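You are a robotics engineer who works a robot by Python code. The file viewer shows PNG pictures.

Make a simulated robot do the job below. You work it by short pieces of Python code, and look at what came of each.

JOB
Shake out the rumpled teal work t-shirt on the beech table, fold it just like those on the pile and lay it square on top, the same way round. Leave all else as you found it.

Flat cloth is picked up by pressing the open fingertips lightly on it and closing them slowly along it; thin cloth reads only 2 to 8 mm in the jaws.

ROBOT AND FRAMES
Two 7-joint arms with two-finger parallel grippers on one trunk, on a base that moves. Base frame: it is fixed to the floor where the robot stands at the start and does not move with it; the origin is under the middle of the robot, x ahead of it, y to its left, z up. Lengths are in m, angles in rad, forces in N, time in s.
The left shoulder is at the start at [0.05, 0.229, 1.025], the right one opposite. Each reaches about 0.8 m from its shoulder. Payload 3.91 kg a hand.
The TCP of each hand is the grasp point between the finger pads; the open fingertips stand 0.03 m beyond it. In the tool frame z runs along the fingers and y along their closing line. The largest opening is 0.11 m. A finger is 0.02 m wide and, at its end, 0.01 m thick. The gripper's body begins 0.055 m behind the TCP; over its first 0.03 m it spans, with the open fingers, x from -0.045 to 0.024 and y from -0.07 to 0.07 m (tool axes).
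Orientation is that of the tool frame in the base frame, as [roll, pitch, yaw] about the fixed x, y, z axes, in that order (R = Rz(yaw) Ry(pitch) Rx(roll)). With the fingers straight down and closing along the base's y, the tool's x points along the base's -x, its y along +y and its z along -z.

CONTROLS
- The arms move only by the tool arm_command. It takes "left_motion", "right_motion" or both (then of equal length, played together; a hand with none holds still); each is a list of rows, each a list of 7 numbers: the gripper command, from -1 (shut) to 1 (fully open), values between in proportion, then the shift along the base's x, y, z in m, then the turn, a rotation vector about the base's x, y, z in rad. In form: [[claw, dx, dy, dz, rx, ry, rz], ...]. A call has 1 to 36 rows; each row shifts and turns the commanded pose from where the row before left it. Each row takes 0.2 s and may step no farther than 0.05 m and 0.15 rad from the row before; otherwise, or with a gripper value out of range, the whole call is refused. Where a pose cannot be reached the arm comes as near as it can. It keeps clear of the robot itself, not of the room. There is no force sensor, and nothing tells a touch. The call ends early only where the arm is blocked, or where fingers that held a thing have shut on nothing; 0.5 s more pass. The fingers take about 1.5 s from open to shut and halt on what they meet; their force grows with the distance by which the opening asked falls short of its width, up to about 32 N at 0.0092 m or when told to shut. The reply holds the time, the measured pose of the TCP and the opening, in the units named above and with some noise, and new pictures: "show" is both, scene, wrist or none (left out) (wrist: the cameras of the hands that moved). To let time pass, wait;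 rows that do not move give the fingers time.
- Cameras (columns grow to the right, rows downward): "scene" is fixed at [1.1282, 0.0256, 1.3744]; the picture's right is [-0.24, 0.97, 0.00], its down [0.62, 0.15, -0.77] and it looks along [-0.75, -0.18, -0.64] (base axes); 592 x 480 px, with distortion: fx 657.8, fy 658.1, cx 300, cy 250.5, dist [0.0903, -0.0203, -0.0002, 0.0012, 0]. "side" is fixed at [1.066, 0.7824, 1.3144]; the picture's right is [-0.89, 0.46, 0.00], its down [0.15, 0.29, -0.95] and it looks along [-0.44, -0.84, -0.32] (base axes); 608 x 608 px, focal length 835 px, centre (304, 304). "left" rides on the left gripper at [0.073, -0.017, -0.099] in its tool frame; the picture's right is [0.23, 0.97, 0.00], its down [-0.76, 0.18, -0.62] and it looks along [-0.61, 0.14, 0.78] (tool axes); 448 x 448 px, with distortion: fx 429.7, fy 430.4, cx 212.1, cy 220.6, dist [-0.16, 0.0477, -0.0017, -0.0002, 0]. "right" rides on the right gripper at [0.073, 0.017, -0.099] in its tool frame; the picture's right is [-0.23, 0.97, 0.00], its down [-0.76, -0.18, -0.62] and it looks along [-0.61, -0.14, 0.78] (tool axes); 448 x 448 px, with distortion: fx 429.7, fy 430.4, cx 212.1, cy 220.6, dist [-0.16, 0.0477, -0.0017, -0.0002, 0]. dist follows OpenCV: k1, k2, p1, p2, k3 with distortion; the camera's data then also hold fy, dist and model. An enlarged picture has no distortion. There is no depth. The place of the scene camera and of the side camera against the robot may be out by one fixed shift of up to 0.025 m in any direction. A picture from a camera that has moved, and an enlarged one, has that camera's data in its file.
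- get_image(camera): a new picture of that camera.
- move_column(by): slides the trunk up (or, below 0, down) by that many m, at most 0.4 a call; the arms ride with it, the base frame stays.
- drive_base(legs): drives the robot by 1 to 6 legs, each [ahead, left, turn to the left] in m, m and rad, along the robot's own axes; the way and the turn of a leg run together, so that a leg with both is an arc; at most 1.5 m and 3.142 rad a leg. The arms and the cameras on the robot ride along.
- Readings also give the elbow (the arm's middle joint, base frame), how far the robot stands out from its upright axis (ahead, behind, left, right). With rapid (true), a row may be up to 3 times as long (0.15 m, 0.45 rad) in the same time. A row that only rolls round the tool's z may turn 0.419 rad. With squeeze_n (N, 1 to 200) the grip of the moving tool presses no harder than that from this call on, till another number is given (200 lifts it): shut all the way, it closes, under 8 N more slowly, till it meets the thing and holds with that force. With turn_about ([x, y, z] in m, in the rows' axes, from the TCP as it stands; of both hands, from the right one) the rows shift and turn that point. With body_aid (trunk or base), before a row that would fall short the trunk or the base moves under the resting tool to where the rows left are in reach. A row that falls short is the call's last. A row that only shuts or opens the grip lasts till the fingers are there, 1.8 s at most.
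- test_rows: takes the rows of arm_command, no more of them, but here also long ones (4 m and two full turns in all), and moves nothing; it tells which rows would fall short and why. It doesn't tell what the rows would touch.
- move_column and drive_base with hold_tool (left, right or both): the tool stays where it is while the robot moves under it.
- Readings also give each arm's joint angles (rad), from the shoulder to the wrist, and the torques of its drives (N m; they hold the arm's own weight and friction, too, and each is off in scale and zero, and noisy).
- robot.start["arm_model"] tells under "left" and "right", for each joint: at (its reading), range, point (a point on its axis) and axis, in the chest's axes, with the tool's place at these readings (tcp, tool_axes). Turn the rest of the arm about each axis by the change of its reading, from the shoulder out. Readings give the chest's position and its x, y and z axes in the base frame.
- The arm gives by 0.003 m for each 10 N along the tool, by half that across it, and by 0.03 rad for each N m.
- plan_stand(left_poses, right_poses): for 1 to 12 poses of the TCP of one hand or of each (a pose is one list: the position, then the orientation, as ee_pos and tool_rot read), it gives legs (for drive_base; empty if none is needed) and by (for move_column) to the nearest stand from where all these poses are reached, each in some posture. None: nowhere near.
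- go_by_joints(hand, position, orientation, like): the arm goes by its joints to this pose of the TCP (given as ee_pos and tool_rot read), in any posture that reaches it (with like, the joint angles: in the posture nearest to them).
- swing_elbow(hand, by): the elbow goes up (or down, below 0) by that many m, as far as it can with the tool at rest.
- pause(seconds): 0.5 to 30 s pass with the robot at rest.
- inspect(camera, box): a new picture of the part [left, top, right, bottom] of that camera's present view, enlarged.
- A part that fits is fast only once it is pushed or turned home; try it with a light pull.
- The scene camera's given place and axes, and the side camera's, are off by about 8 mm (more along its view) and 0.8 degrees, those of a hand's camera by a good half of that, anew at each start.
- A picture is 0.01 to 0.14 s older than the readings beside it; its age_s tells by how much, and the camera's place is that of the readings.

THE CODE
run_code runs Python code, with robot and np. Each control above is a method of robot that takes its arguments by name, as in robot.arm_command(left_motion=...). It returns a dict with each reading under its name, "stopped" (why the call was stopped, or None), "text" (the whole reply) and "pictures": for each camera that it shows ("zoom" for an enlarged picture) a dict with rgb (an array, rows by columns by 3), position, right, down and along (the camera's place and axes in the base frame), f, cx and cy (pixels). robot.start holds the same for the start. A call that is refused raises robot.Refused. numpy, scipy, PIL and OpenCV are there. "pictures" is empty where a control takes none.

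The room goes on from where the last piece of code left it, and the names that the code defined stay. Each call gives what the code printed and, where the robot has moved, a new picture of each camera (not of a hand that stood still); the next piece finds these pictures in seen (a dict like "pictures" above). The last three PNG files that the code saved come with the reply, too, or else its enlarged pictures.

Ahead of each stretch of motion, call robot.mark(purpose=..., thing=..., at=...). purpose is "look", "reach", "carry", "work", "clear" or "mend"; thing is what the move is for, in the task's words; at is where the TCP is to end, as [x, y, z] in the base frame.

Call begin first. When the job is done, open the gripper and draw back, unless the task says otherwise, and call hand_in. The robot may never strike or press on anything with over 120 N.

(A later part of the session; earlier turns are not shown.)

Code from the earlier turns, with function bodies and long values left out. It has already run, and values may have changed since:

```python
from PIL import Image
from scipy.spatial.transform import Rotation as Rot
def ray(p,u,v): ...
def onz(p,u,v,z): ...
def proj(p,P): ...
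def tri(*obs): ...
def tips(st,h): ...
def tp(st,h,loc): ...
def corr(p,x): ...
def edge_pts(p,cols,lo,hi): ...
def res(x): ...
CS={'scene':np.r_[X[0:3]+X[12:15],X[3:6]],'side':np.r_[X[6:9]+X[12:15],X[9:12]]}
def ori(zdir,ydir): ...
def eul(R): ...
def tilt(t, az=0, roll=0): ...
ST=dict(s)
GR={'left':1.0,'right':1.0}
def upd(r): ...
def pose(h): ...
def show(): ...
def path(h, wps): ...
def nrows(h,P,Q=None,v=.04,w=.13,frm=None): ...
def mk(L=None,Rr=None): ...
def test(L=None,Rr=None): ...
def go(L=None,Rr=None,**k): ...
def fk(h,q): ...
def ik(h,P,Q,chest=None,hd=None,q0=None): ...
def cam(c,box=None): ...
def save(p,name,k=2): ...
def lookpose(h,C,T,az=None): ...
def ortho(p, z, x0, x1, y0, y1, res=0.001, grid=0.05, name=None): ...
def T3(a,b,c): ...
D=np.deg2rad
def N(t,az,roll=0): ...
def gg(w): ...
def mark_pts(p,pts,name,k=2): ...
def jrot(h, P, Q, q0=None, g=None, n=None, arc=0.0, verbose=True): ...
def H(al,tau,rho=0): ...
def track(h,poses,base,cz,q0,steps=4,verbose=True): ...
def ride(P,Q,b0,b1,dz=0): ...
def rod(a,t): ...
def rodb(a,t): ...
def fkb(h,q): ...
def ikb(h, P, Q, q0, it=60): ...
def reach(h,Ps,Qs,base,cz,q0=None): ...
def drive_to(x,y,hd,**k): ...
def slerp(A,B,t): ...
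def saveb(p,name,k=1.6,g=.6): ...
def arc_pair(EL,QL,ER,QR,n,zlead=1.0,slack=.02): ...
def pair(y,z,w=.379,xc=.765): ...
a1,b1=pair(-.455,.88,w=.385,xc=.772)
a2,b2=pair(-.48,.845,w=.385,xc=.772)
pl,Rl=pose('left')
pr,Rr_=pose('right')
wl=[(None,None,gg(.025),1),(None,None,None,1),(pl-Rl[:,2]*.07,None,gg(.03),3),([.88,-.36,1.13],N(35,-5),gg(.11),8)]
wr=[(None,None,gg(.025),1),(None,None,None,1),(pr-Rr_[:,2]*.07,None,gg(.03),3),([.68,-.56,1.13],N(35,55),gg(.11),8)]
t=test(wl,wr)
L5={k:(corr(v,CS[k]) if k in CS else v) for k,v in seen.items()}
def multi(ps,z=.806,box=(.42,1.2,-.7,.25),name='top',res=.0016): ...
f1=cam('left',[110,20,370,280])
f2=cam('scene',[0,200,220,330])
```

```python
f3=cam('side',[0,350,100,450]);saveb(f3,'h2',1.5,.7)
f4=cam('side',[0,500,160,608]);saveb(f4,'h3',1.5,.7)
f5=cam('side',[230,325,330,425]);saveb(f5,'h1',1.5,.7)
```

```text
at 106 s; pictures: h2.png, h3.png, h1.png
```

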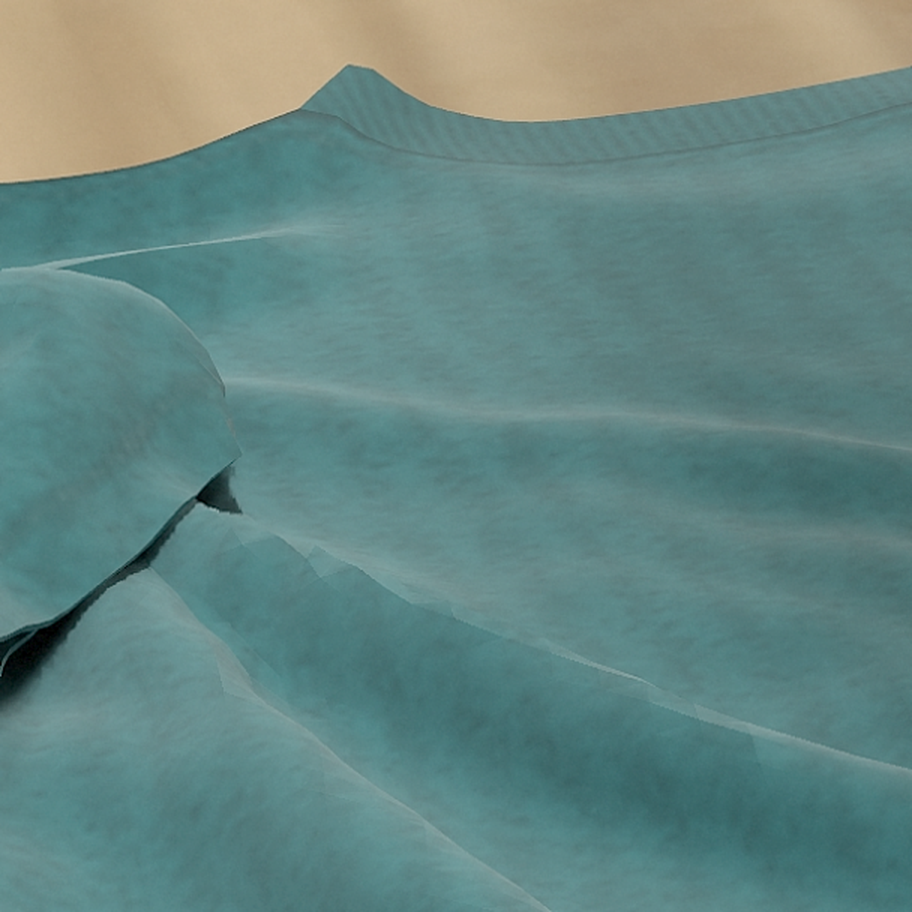

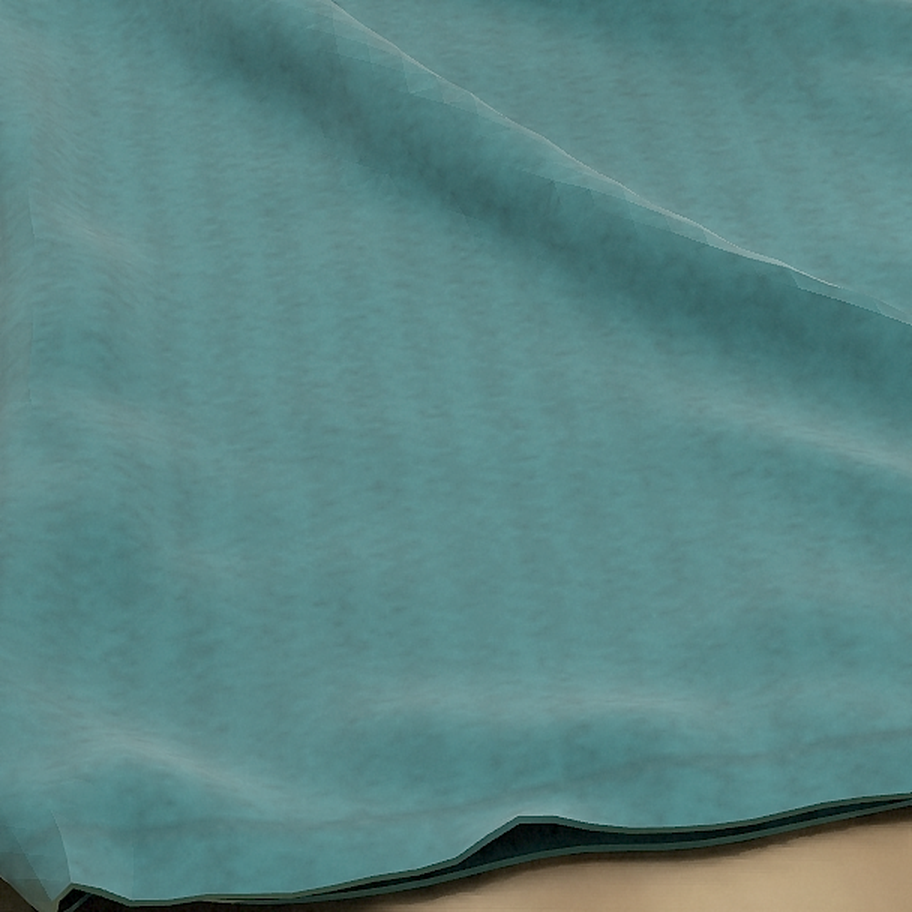

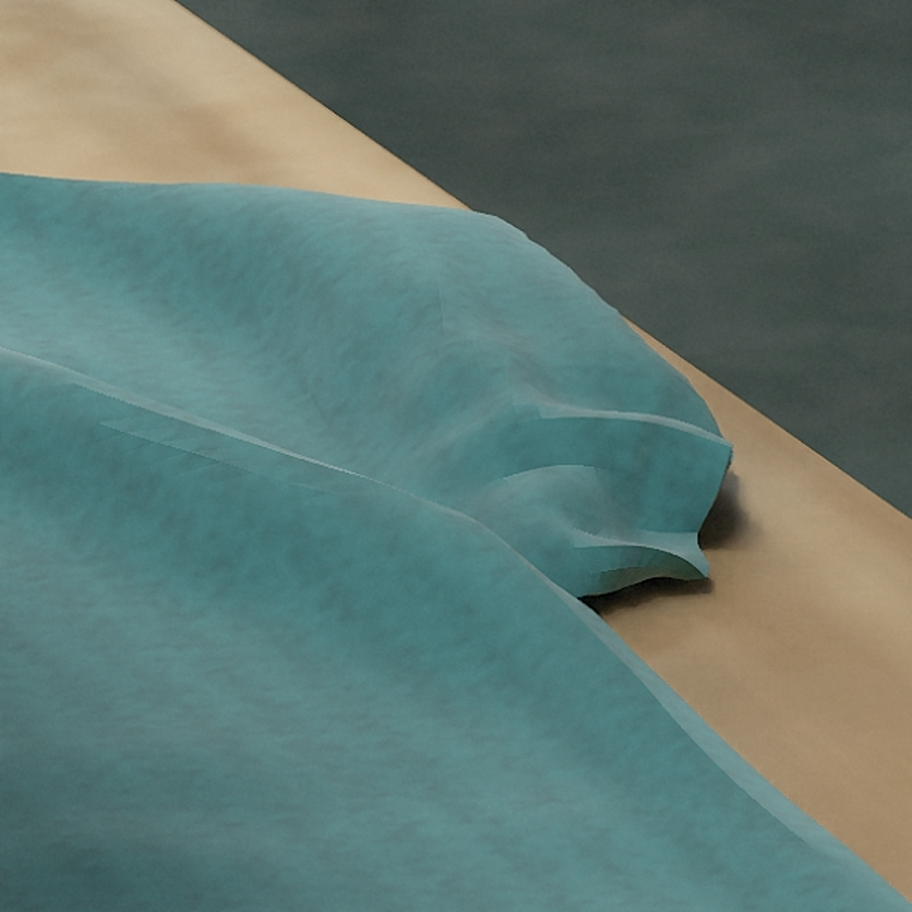

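```python
def T2(a,b): return tri((f3,a[0]/1.5,a[1]/1.5),(f1,b[0]/2.2,b[1]/2.2))
print('collar',T2((352,65),(898,725)));print('band',T2((300,110),(852,682)))
print('cuffmeet',T2((200,497),(325,480)));print('corner',T2((240,455),(355,510)));print('corner2',T2((228,385),(430,517)));print('top',T2((130,285),(600,465)))
for uv in((62,258),(200,370),(808,330),(300,150)): print(uv,onz(f1,uv[0]/2.2,uv[1]/2.2,.82))
print('far hem',onz(f4,60/1.5,905/1.5,.803))
for base,cz in(([.33,-.10,D(-25)],1.10),([.33,-.12,D(-20)],1.10),([.335,-.10,D(-25)],1.15)):
  for h,P,Q in(('left',[1.015,.03,.828],N(0,0)),('left',[1.015,.03,.828],N(0,-45)),('left',[.84,.07,.85],N(40,0)),('right',[.93,-.40,.84],N(50,0)),('right',[.93,-.40,.84],N(55,0,60)),('right',[.72,-.39,.85],N(50,0))):
    q,e,d,el=reach(h,[P],[Q],base,cz);print(h,P,q[0].round(2),e.round(3),d.round(2),el[0])
  print()
```

```text
collar (array([ 0.8822, -0.5575,  0.8113]), [0.0016, 0.0016])
band (array([ 0.8938, -0.5418,  0.8105]), [0.0014, 0.0014])
cuffmeet (array([ 0.9356, -0.3789,  0.8126]), [0.0006, 0.0006])
corner (array([ 0.9279, -0.3879,  0.8145]), [0.0007, 0.0007])
corner2 (array([ 0.9271, -0.4087,  0.818 ]), [0.0017, 0.0017])
top (array([ 0.941 , -0.4537,  0.8211]), [0.0074, 0.0074])
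(62, 258) [ 0.9859 -0.3022  0.82  ]
(200, 370) [ 0.961  -0.3414  0.82  ]
(808, 330) [ 0.9936 -0.512   0.82  ]
(300, 150) [ 1.023  -0.3628  0.82  ]
far hem [1.0152 0.0605 0.803 ]
left [1.015, 0.03, 0.828] [ 1.61  0.8  -1.96  1.02 -1.35  1.28  0.61] [0.] [0.27] [0.7682 0.1802 1.1011]
left [1.015, 0.03, 0.828] [ 1.58  0.81 -1.9   1.02 -1.39  1.3  -0.17] [0.] [0.27] [0.7675 0.1822 1.0951]
left [0.84, 0.07, 0.85] [ 1.6   1.48 -2.05  2.37 -2.63  1.21  1.63] [0.] [0.18] [0.6441 0.345  1.0923]
right [0.93, -0.4, 0.84] [ 1.47  0.27 -1.87  1.18 -2.3   0.55  1.01] [0.] [0.22] [ 0.525  -0.514   1.0625]
right [0.93, -0.4, 0.84] [ 1.3   0.32 -1.64  1.22 -2.54  0.59  2.03] [0.] [0.21] [ 0.5085 -0.5214  1.0194]
right [0.72, -0.39, 0.85] [ 1.37  0.81 -1.81  2.14 -2.78  0.94  1.34] [0.] [0.15] [ 0.3899 -0.6143  1.0498]

left [1.015, 0.03, 0.828] [ 1.58  0.67 -1.95  0.89 -1.32  1.29  0.53] [0.] [0.26] [0.7551 0.1594 1.0958]
left [1.015, 0.03, 0.828] [ 1.56  0.68 -1.88  0.89 -1.37  1.31 -0.25] [0.] [0.26] [0.7544 0.1613 1.0902]
left [0.84, 0.07, 0.85] [ 1.6   1.4  -2.02  2.31 -2.6   1.16  1.58] [0.] [0.19] [0.6244 0.3386 1.0932]
right [0.93, -0.4, 0.84] [ 1.46  0.38 -1.85  1.32 -2.42  0.63  1.14] [0.] [0.23] [ 0.5401 -0.544   1.0617]
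right [0.93, -0.4, 0.84] [ 1.26  0.42 -1.58  1.35 -2.64  0.69  2.11] [0.] [0.22] [ 0.5212 -0.5499  1.0109]
right [0.72, -0.39, 0.85] [ 1.02  0.88 -1.44  2.22 -2.8   1.1   1.18] [0.002] [0.13] [ 0.3921 -0.6282  0.9921]

left [1.015, 0.03, 0.828] [ 1.51  0.78 -1.98  0.98 -1.35  1.18  0.61] [0.] [0.27] [0.7746 0.1729 1.1284]
left [1.015, 0.03, 0.828] [ 1.48  0.78 -1.91  0.98 -1.39  1.2  -0.17] [0.] [0.27] [0.7736 0.1751 1.123 ]
left [0.84, 0.07, 0.85] [ 1.44  1.41 -2.07  2.3  -2.8   1.16  1.77] [0.001] [0.17] [0.6653 0.3329 1.1317]
right [0.93, -0.4, 0.84] [ 1.34  0.25 -1.83  1.11 -2.43  0.5   1.03] [0.] [0.21] [ 0.527  -0.5065  1.0752]
right [0.93, -0.4, 0.84] [ 1.15  0.29 -1.53  1.14 -2.66  0.55  1.98] [0.] [0.2] [ 0.5047 -0.5083  1.0263]
right [0.72, -0.39, 0.85] [ 0.52  0.7  -0.95  2.06 -2.8   1.03  0.69] [0.008] [0.14] [ 0.3245 -0.5545  0.9407]
at 106 s; pictures: none, as the robot has not moved
```

```python
def TY(t,az=0,camside=1):
    # closing line in the vertical plane of az, fingers tilted t toward az; camera on the left (1) or right (-1)
    return Rot.from_euler('z',D(az)).as_matrix()@Rot.from_euler('y',-D(t)).as_matrix()@N(0,90*camside)
robot.mark(purpose='reach',thing='teal work t-shirt',at=[1.015,.04,.83])
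drive_to(.332,-.12,D(-15));upd(robot.move_column(by=-.10))
QL=TY(0,0,-1);QR=TY(15,0,1)
aL=np.array([1.012,.04,.90]);aR=np.array([.925,-.40,.90])
n=max(nrows('left',aL,QL),nrows('right',aR,QR));print(n)
wl=[(aL,QL,gg(.05),n)];wr=[(aR,QR,gg(.045),n)]
t=test(wl,wr)
if 'short' not in t['text']: go(wl,wr)
show()
```

```text
14
TEST every row is in reach
left [1.0116, 0.0401, 0.8982] [3.138, -0.002, -1.567] gap 0.0501 q [1.628, 0.524, -1.902, 0.738, -1.307, 1.41, -1.126] elb [0.736, 0.1502, 1.1319]
right [0.9245, -0.4002, 0.899] [2.878, 0.003, 1.569] gap 0.0451 q [1.625, 0.26, -1.857, 0.93, -1.475, 1.145, -1.15] elb [0.5939, -0.4928, 1.1332]
t 114.1 base [0.3257, -0.1203, -0.258] chest [0.3253, -0.1219, 1.1223] stopped None
at 114 s; pictures: scene, right, left, side
```

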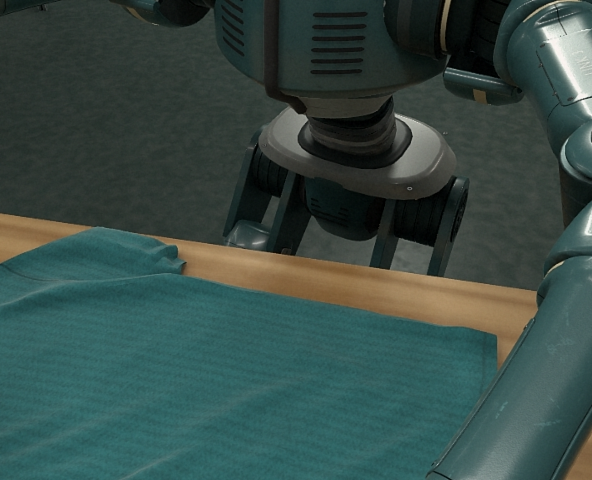

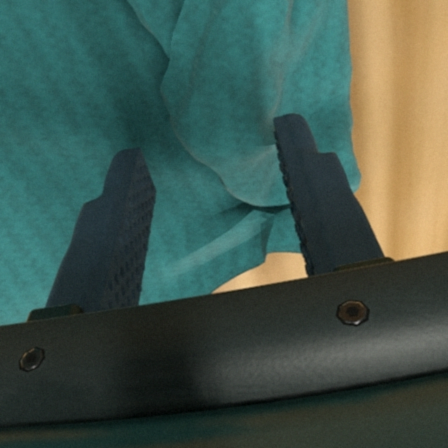

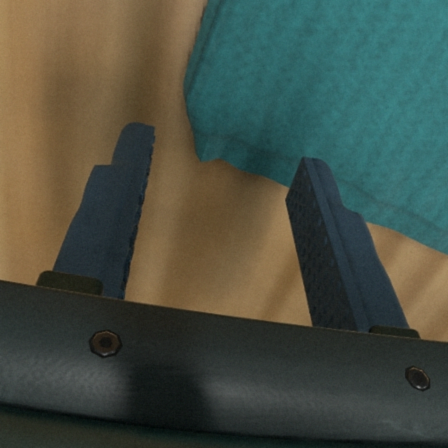

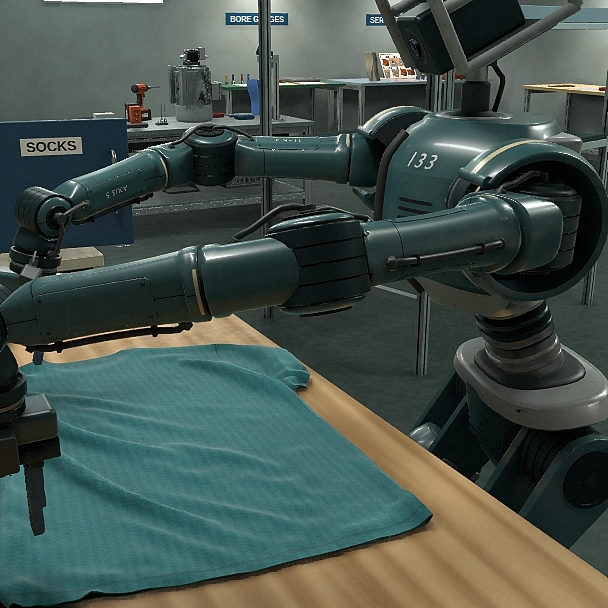

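```python
L6={k:(corr(v,CS[k]) if k in CS else v) for k,v in seen.items()}
g1=cam('right',[110,0,370,260]);saveb(g1,'h1',2,.8)
a_=ortho(L6['left'],.804,.93,1.09,-.04,.12,res=.0003,grid=.02);b_=ortho(L6['right'],.815,.87,1.03,-.50,-.34,res=.0003,grid=.02)
Image.fromarray(np.hstack([a_[:530,:530],b_[:530,:530]])).save('top.png')
print('hem corner',tri((L6['left'],200,161),(f4,60/1.5,905/1.5)))
print('cuffmeet',tri((L6['right'],169,58),(f1,325/2.2,480/2.2),(f3,200/1.5,497/1.5)))
```

```text
hem corner (array([1.0128, 0.0737, 0.813 ]), [0.0033, 0.0033])
cuffmeet (array([ 0.9351, -0.3786,  0.8126]), [0.0011, 0.0012, 0.0001])
at 114 s; pictures: h1.png, top.png
```

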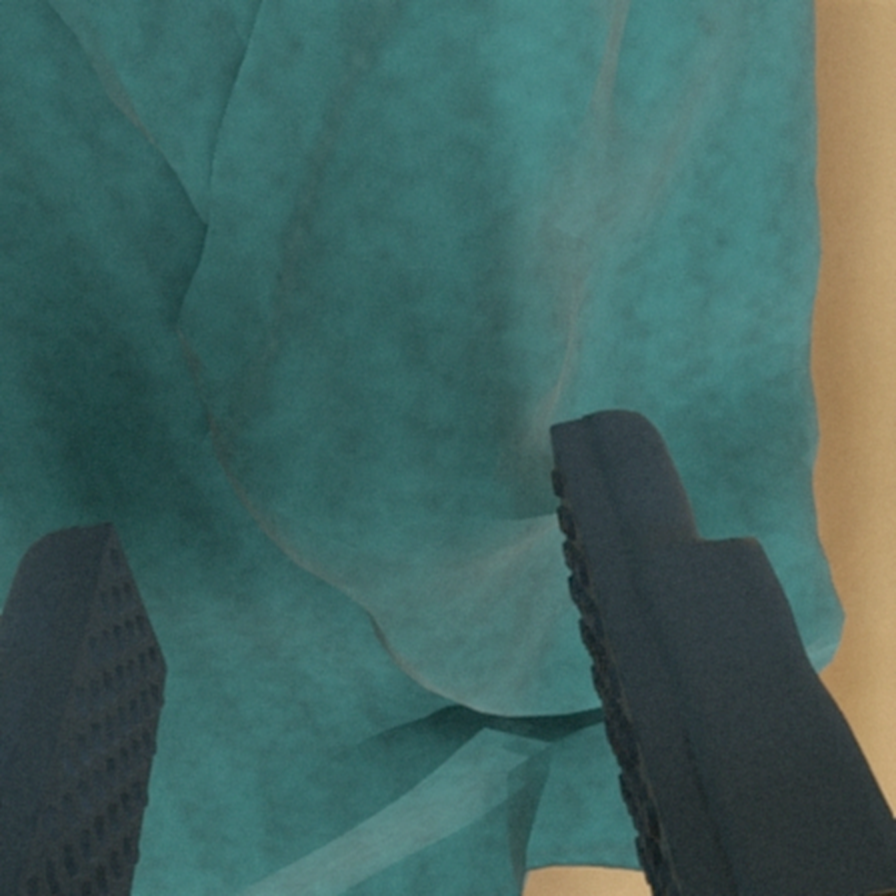

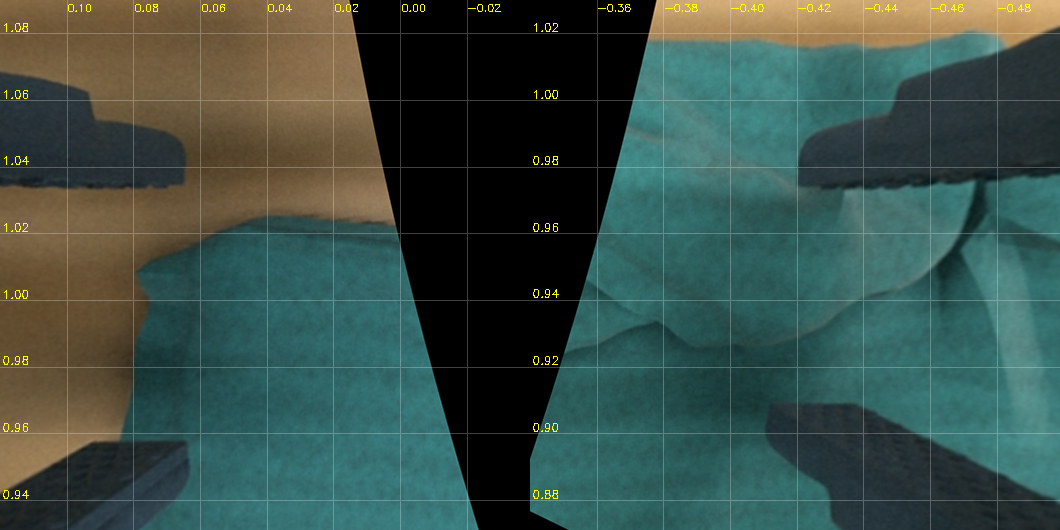

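```python
gL=np.array([1.008,.05,.829]);gR=np.array([.932,-.402,.843])
tq0=np.array(ST['left_joint torques']),np.array(ST['right_joint torques'])
wl=[(gL+[0,0,.012],QL,gg(.046),3),(gL,QL,None,2)];wr=[(gR+[-.003,0,.012],QR,None,3),(gR,QR,None,2)]
t=test(wl,wr)
if 'short' not in t['text']: go(wl,wr)
show();print(tq0,ST['left_joint torques'],ST['right_joint torques'])
saveb(cam('side',[0,500,100,608]),'h1',1.4,.7)
```

```text
TEST every row is in reach
left [1.009, 0.05, 0.8349] [-3.14, 0.002, -1.572] gap 0.047 q [1.511, 0.52, -1.901, 0.703, -1.325, 1.3, -1.157] elb [0.7351, 0.1489, 1.1]
right [0.9327, -0.4012, 0.8438] [2.876, 0.002, 1.571] gap 0.0451 q [1.513, 0.197, -1.864, 0.792, -1.492, 1.066, -1.21] elb [0.6009, -0.4751, 1.0991]
t 115.6 base [0.3257, -0.1203, -0.258] chest [0.3242, -0.1221, 1.1226] stopped None
(array([17.09,  0.95,  4.31, -2.17, -0.16, -0.09,  0.04]), array([18.16,  0.89,  4.89, -0.79, -0.29, -0.38,  0.11])) [10.43, 0.3, 2.69, -1.43, 0.02, -0.36, -0.06] [18.37, 0.43, 4.64, -0.35, -0.21, -0.33, 0.1]
at 116 s; pictures: scene, right, left, side, h1.png
```

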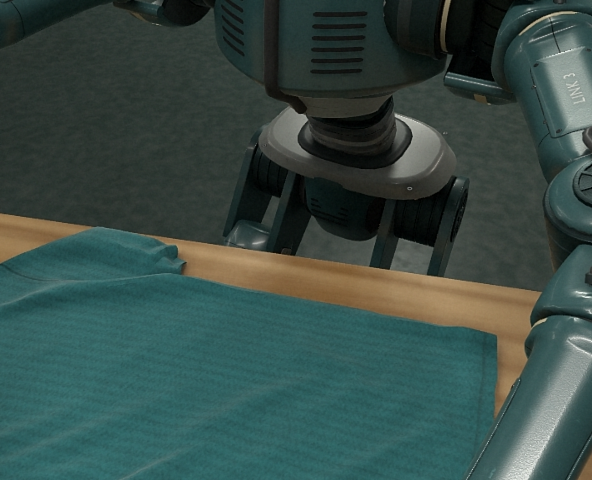

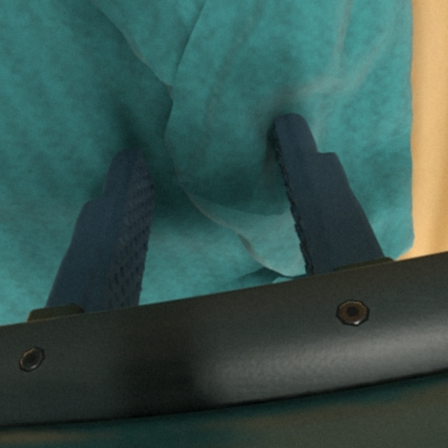

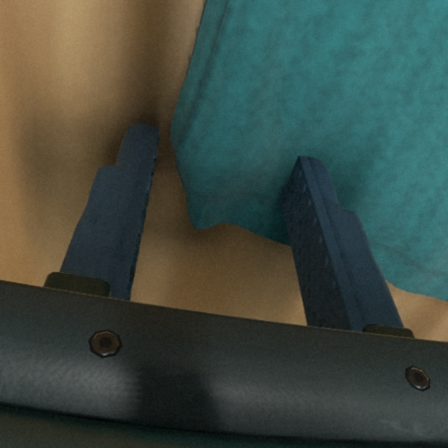

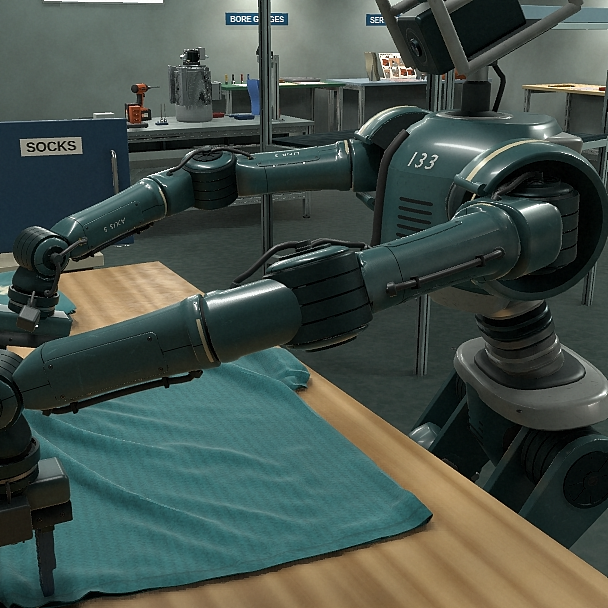

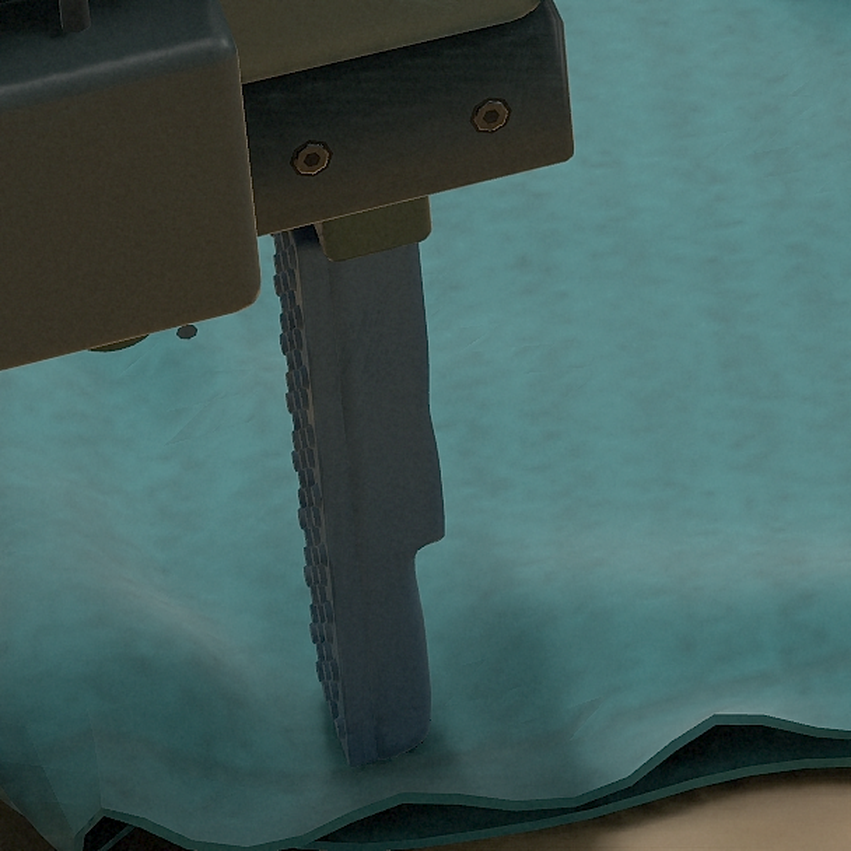

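```python
pl,_=pose('left');pr,_=pose('right')
go([(pl+[0,0,.001],None,-1,7),(None,None,-1,2)],[(pr+[0,0,-.002],None,-1,7),(None,None,-1,2)]);show();print(ST['left_joint torques'],ST['right_joint torques'])
saveb(cam('side',[0,500,100,608]),'h1',1.4,.7)
```

```text
left [1.0082, 0.0496, 0.8349] [-3.14, 0.0, -1.574] gap 0.0078 q [1.511, 0.522, -1.901, 0.707, -1.326, 1.3, -1.157] elb [0.7349, 0.1501, 1.0991]
right [0.9329, -0.4031, 0.8403] [2.876, -0.005, 1.571] gap 0.0031 q [1.504, 0.197, -1.859, 0.78, -1.487, 1.063, -1.223] elb [0.6009, -0.4751, 1.0961]
t 124.5 base [0.3257, -0.1203, -0.258] chest [0.3241, -0.1221, 1.1225] stopped None
[11.71, 1.52, 2.61, -2.3, -0.34, -0.52, -0.01] [17.78, -0.1, 4.7, -0.95, -0.15, -0.36, 0.05]
at 124 s; pictures: scene, right, left, side, h1.png
```

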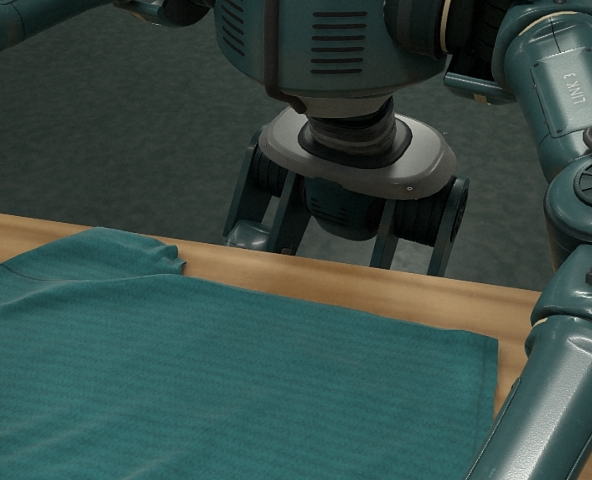

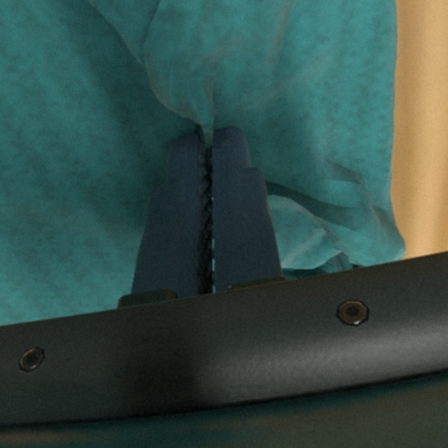

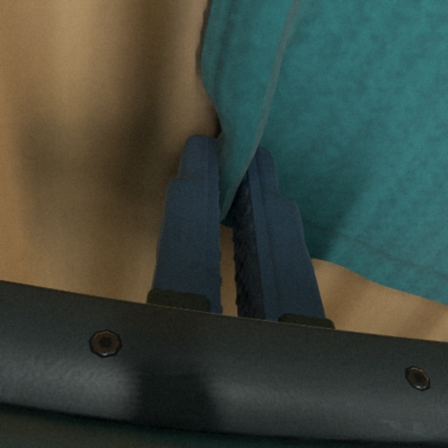

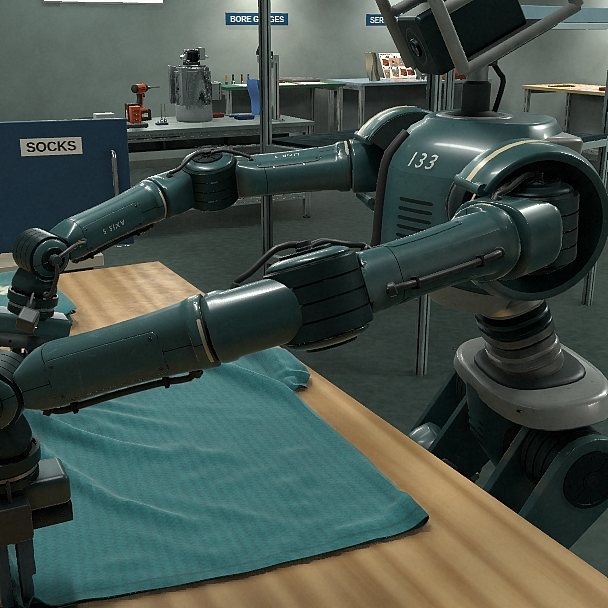

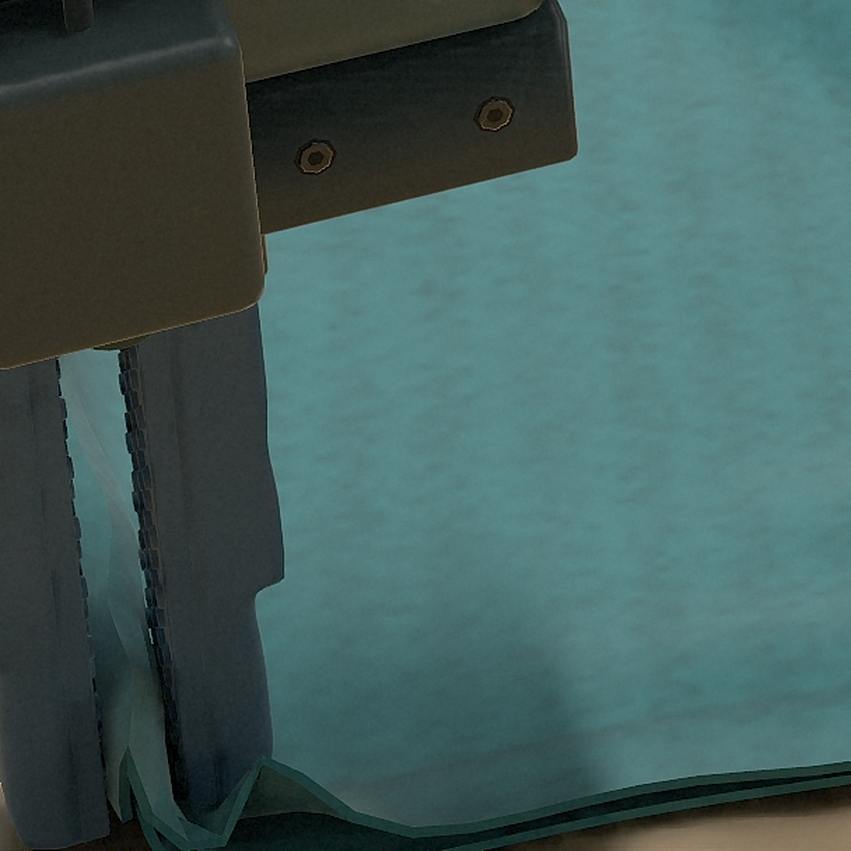

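```python
CMD={'left':(np.array([1.008,.05,.830]),QL),'right':(np.array([.932,-.402,.841]),QR)}
def cpose(h): return CMD[h] if CMD.get(h) is not None else pose(h)
def path(h,wps,commit=False):
    p,R=cpose(h);g=GR[h];rows=[]
    for P,Q,G,n in wps:
        P=p if P is None else np.array(P,float);Q=R if Q is None else Q;G=g if G is None else G
        rv=Rot.from_matrix(Q@R.T).as_rotvec()
        for i in range(n): rows.append([float(g+(G-g)*(i+1)/n)]+[float(x) for x in (P-p)/n]+[float(x) for x in rv/n])
        p,R,g=P,Q,G
    PEND[h]=(p,R)
    return rows
PEND={}
def go(L=None,Rr=None,**k):
    kw=mk(L,Rr);n=len(list(kw.values())[0])
    for i in range(0,n,36):
        part={a:b[i:i+36] for a,b in kw.items()}
        r=upd(robot.arm_command(**part,**k))
        for a,b in part.items(): GR[a.split('_')[0]]=b[-1][0]
        if r['stopped']: print('STOPPED',r['stopped']);break
    for a in kw:
        h=a.split('_')[0];CMD[h]=PEND[h]
        if r['stopped'] or np.linalg.norm(PEND[h][0]-pose(h)[0])>.015: CMD[h]=None;print('off target',h,r['text'][:300])
    return r
_drive_to=drive_to
def drive_to(*a,**k):
    CMD['left']=CMD['right']=None;return _drive_to(*a,**k)
def column(by,**k):
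    CMD['left']=CMD['right']=None;return upd(robot.move_column(by=by,**k))
def tgo(wl,wr,**k):
    t=test(wl,wr)
    if 'short' not in t['text']: go(wl,wr,**k);show();return True
robot.mark(purpose='work',thing='teal work t-shirt',at=[1.01,.10,.85])
tgo([([1.008,.055,.842],None,None,1),([1.012,.10,.848],None,None,4)],[([.925,-.402,.865],None,None,2),([.905,-.405,.89],None,None,3)])
```

```text
TEST every row is in reach
left [1.0123, 0.0993, 0.8481] [-3.141, -0.003, -1.576] gap 0.0042 q [1.532, 0.609, -1.888, 0.702, -1.323, 1.328, -1.25] elb [0.729, 0.176, 1.105]
right [0.9066, -0.4045, 0.8894] [2.876, -0.011, 1.571] gap 0.0031 q [1.646, 0.332, -1.904, 1.063, -1.468, 1.096, -1.093] elb [0.5829, -0.5119, 1.1379]
t 125.8 base [0.3257, -0.1203, -0.258] chest [0.3251, -0.1219, 1.1217] stopped None
at 126 s; pictures: scene, right, left, side
```

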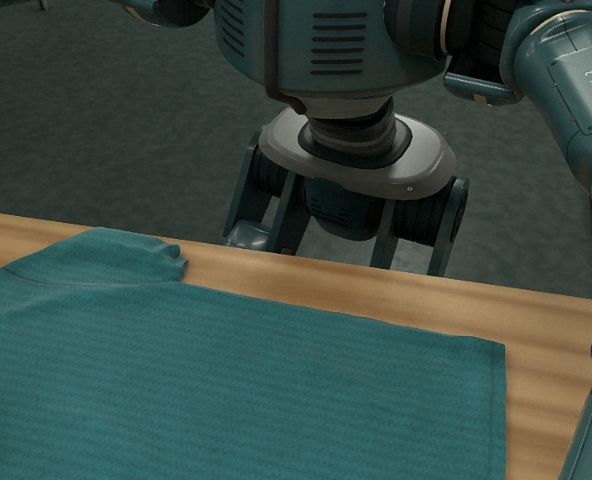

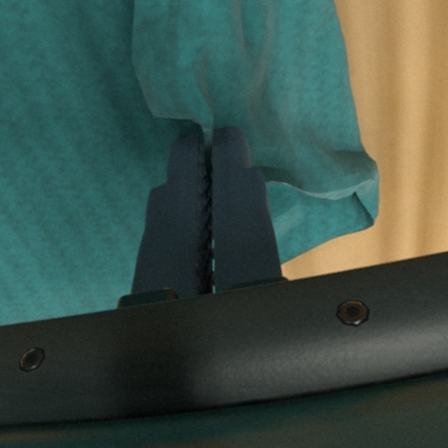

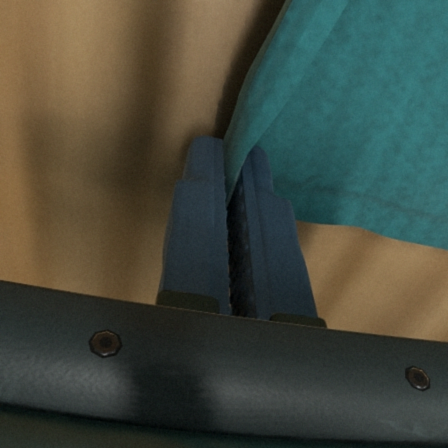

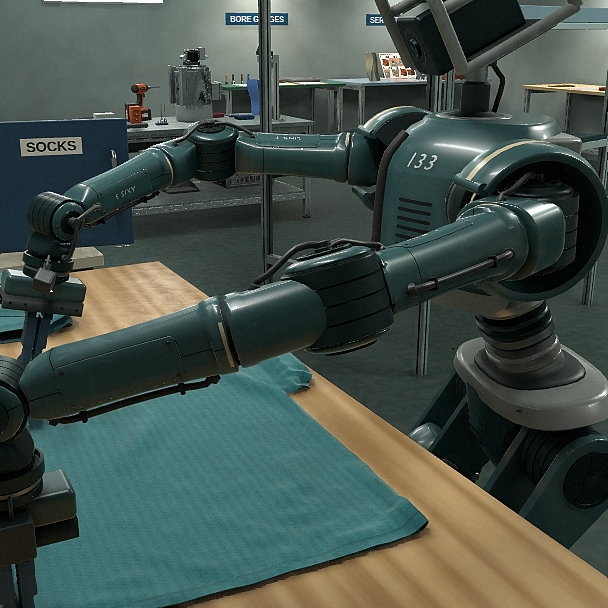

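```python
L7={k:(corr(v,CS[k]) if k in CS else v) for k,v in seen.items()}
multi([L7[k] for k in('left','right','side','scene')],z=.804,box=(.45,1.1,-.62,.22),res=.0014)
print('near hem',onz(L7['scene'],505,345,.806),onz(L7['scene'],503,478,.806),'side',onz(L7['scene'],350,315,.805),onz(L7['scene'],186,284,.805),'sh',onz(L7['scene'],3,269,.805))
print('shoulder far',onz(L7['right'],374,222,.81),onz(L7['right'],285,262,.806),onz(L7['right'],335,5,.81))
```

```text
near hem [0.5774 0.1364 0.806 ] [0.7468 0.1353 0.806 ] side [ 0.5746 -0.0424  0.805 ] [ 0.5728 -0.2522  0.805 ] sh [ 0.6033 -0.4853  0.805 ]
shoulder far [ 1.0083 -0.5092  0.81  ] [ 0.9492 -0.518   0.806 ] [ 0.9919 -0.3786  0.81  ]
at 126 s; pictures: top.png
```

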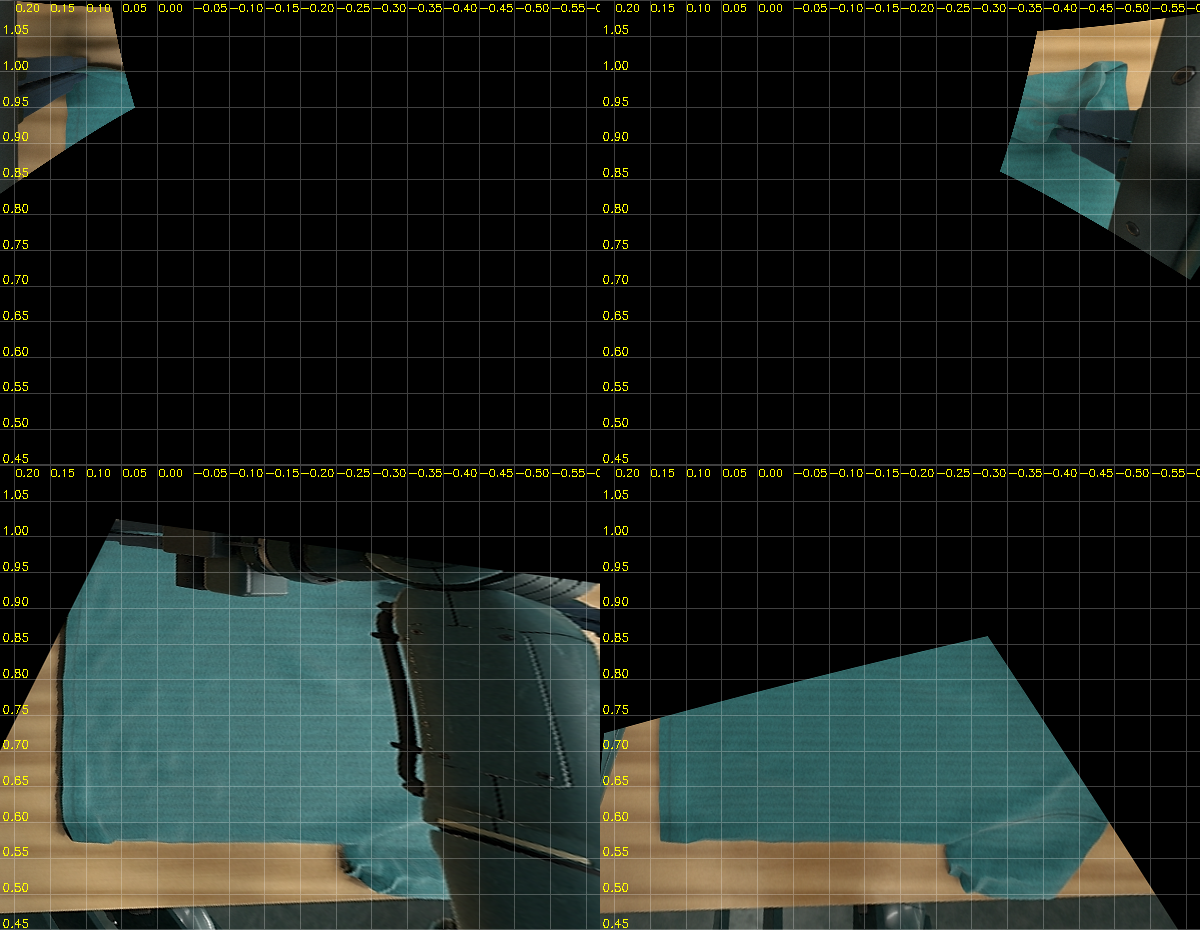

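```python
def tipwp(tip,Q,n,g=None): return (np.array(tip)-Q[:,2]*.03,Q,g,n)
wl=[tipwp([.99,.102,.848],TY(8,0,-1),3),tipwp([.945,.104,.864],TY(20,0,-1),3),tipwp([.903,.105,.848],TY(32,0,-1),3)]
wr=[tipwp([.865,-.405,.915],TY(22,0,1),3),tipwp([.812,-.407,.92],TY(30,0,1),3),tipwp([.768,-.408,.88],TY(36,0,1),3)]
robot.mark(purpose='work',thing='teal work t-shirt',at=[.866,.105,.85])
tgo(wl,wr)
```

```text
TEST every row is in reach
left [0.8872, 0.1039, 0.8733] [-2.58, 0.003, -1.574] gap 0.0042 q [1.766, 1.232, -2.096, 1.993, -2.225, 0.995, -0.3] elb [0.62, 0.334, 1.135]
right [0.7522, -0.4078, 0.904] [2.512, -0.007, 1.578] gap 0.0031 q [1.789, 0.873, -2.054, 2.11, -2.244, 0.929, -0.312] elb [0.46, -0.6282, 1.1589]
t 128.6 base [0.3257, -0.1203, -0.258] chest [0.3252, -0.1219, 1.1214] stopped None
at 129 s; pictures: scene, right, left, side
```

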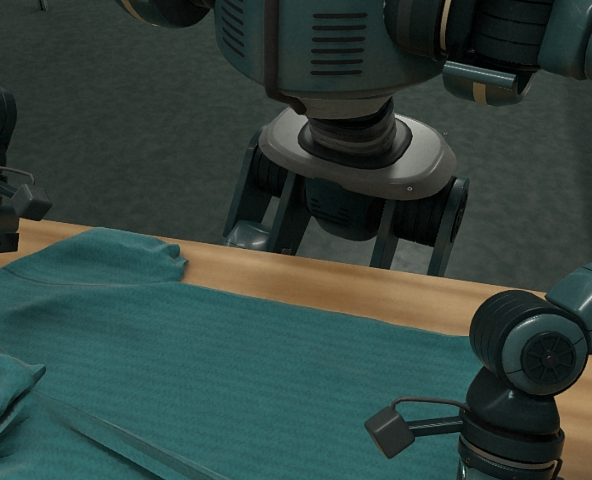

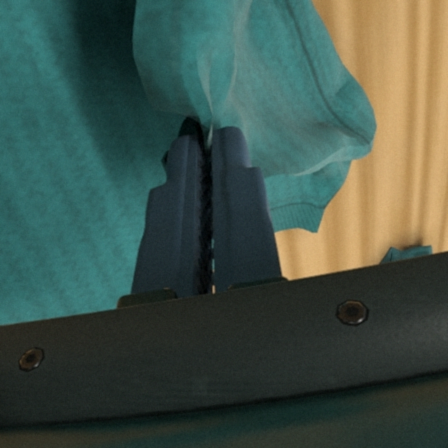

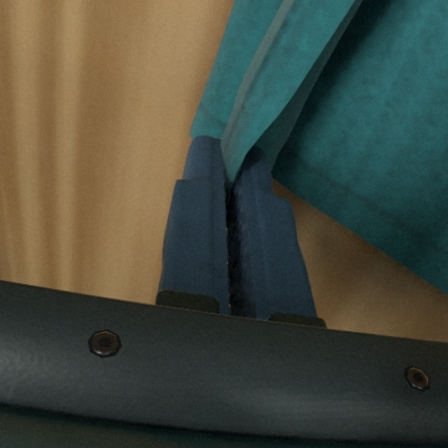

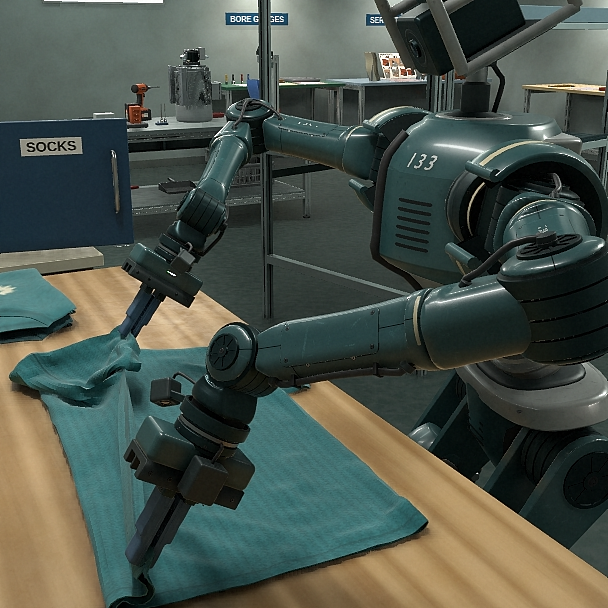

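```python
L8={k:(corr(v,CS[k]) if k in CS else v) for k,v in seen.items()}
multi([L8[k] for k in('right','side')],z=.812,box=(.6,1.1,-.62,.22),res=.0014)
saveb(cam('side',[0,310,200,470]),'h1',1.6,.7);saveb(cam('side',[70,500,190,608]),'h2',1.3,.7)
```

```text
at 129 s; pictures: top.png, h1.png, h2.png
```

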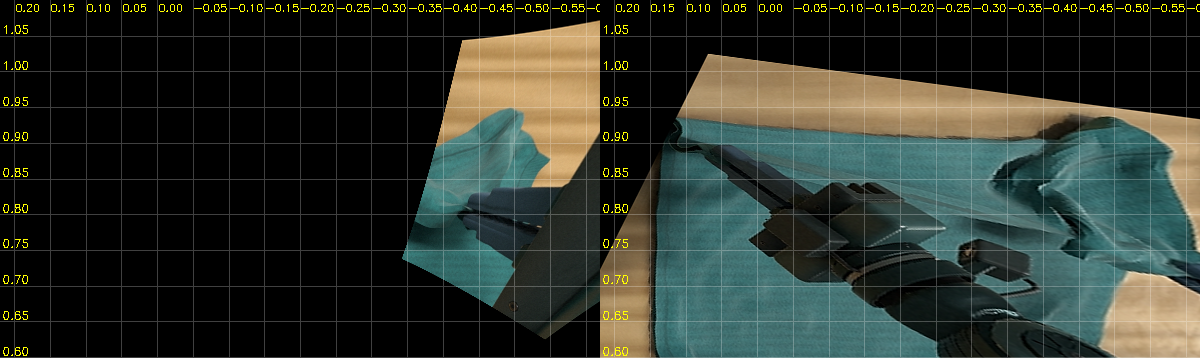

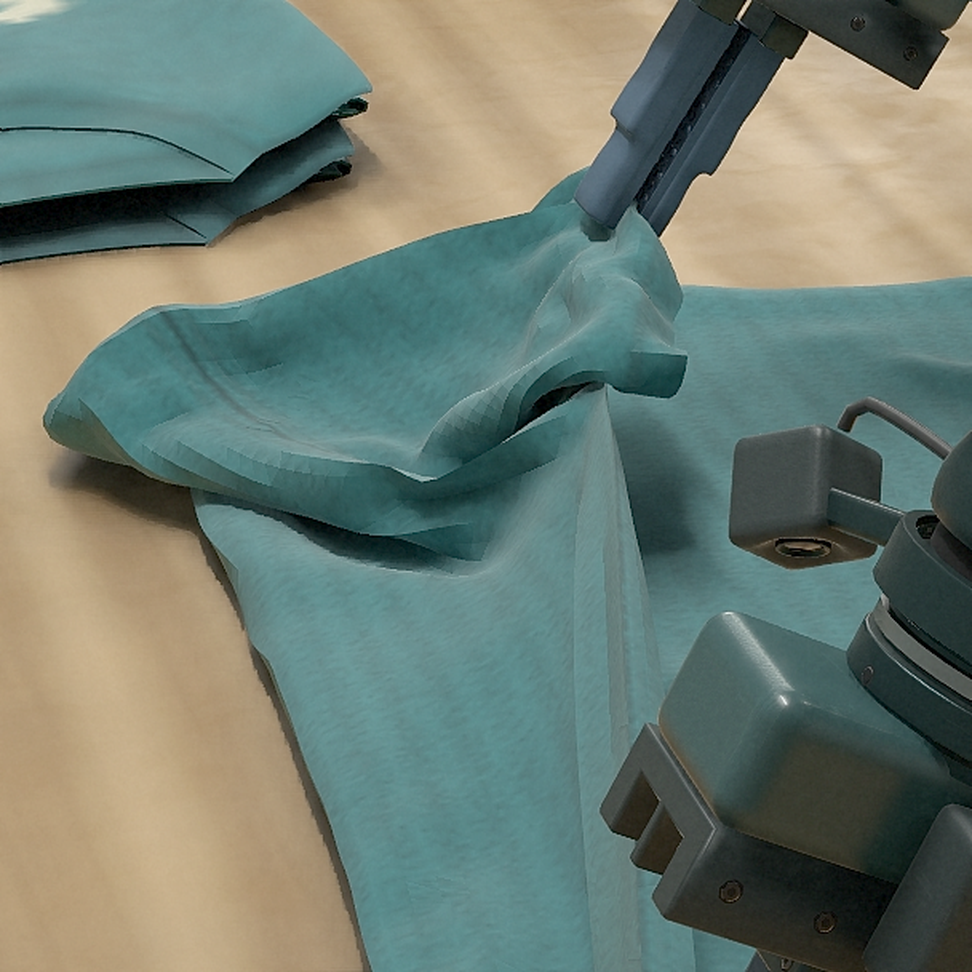

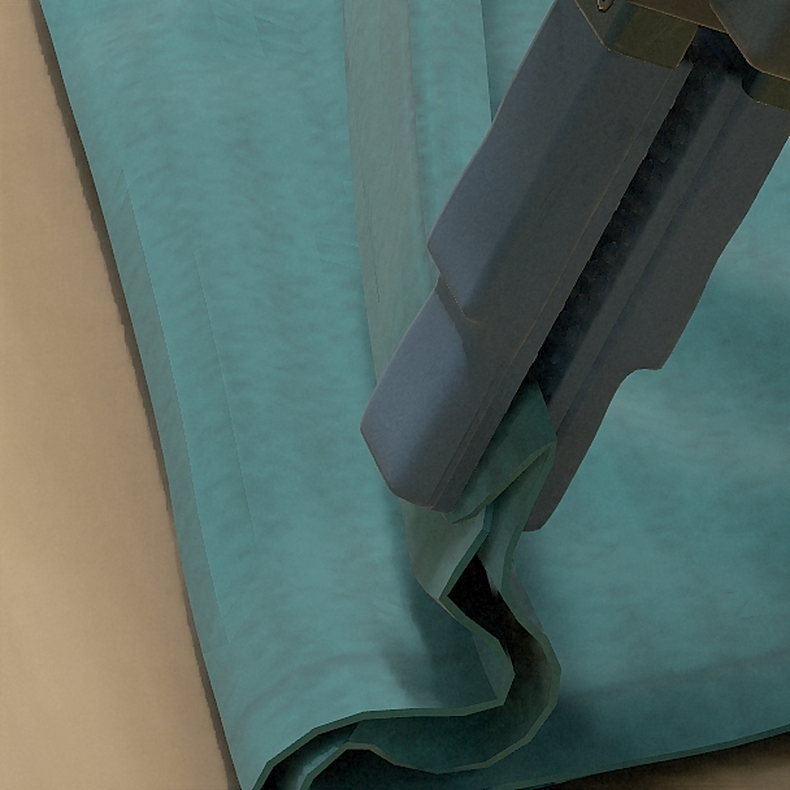

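```python
wl=[tipwp([.925,.098,.868],TY(30,0,-1),4),(None,None,None,1),tipwp([.902,.098,.853],TY(36,0,-1),4)]
wr=[tipwp([.825,-.385,.935],TY(32,0,1),4),(None,None,None,1),tipwp([.78,-.387,.875],TY(40,0,1),4)]
tgo(wl,wr)
L8={k:(corr(v,CS[k]) if k in CS else v) for k,v in seen.items()}
multi([cam(k) for k in('right','side')],z=.812,box=(.6,1.1,-.62,.22),res=.0014)
saveb(cam('side',[0,310,200,470]),'h1',1.6,.7)
```

```text
TEST every row is in reach
left [0.8842, 0.0984, 0.8762] [-2.517, 0.005, -1.576] gap 0.0042 q [1.758, 1.236, -2.108, 2.04, -2.34, 0.998, -0.209] elb [0.6189, 0.3339, 1.1351]
right [0.7629, -0.3882, 0.8968] [2.444, -0.007, 1.577] gap 0.0031 q [1.728, 0.813, -2.039, 2.105, -2.398, 0.941, -0.185] elb [0.478, -0.6189, 1.1489]
t 131.2 base [0.3257, -0.1203, -0.258] chest [0.3254, -0.1219, 1.1228] stopped None
at 131 s; pictures: scene, right, left, side, top.png, h1.png
```

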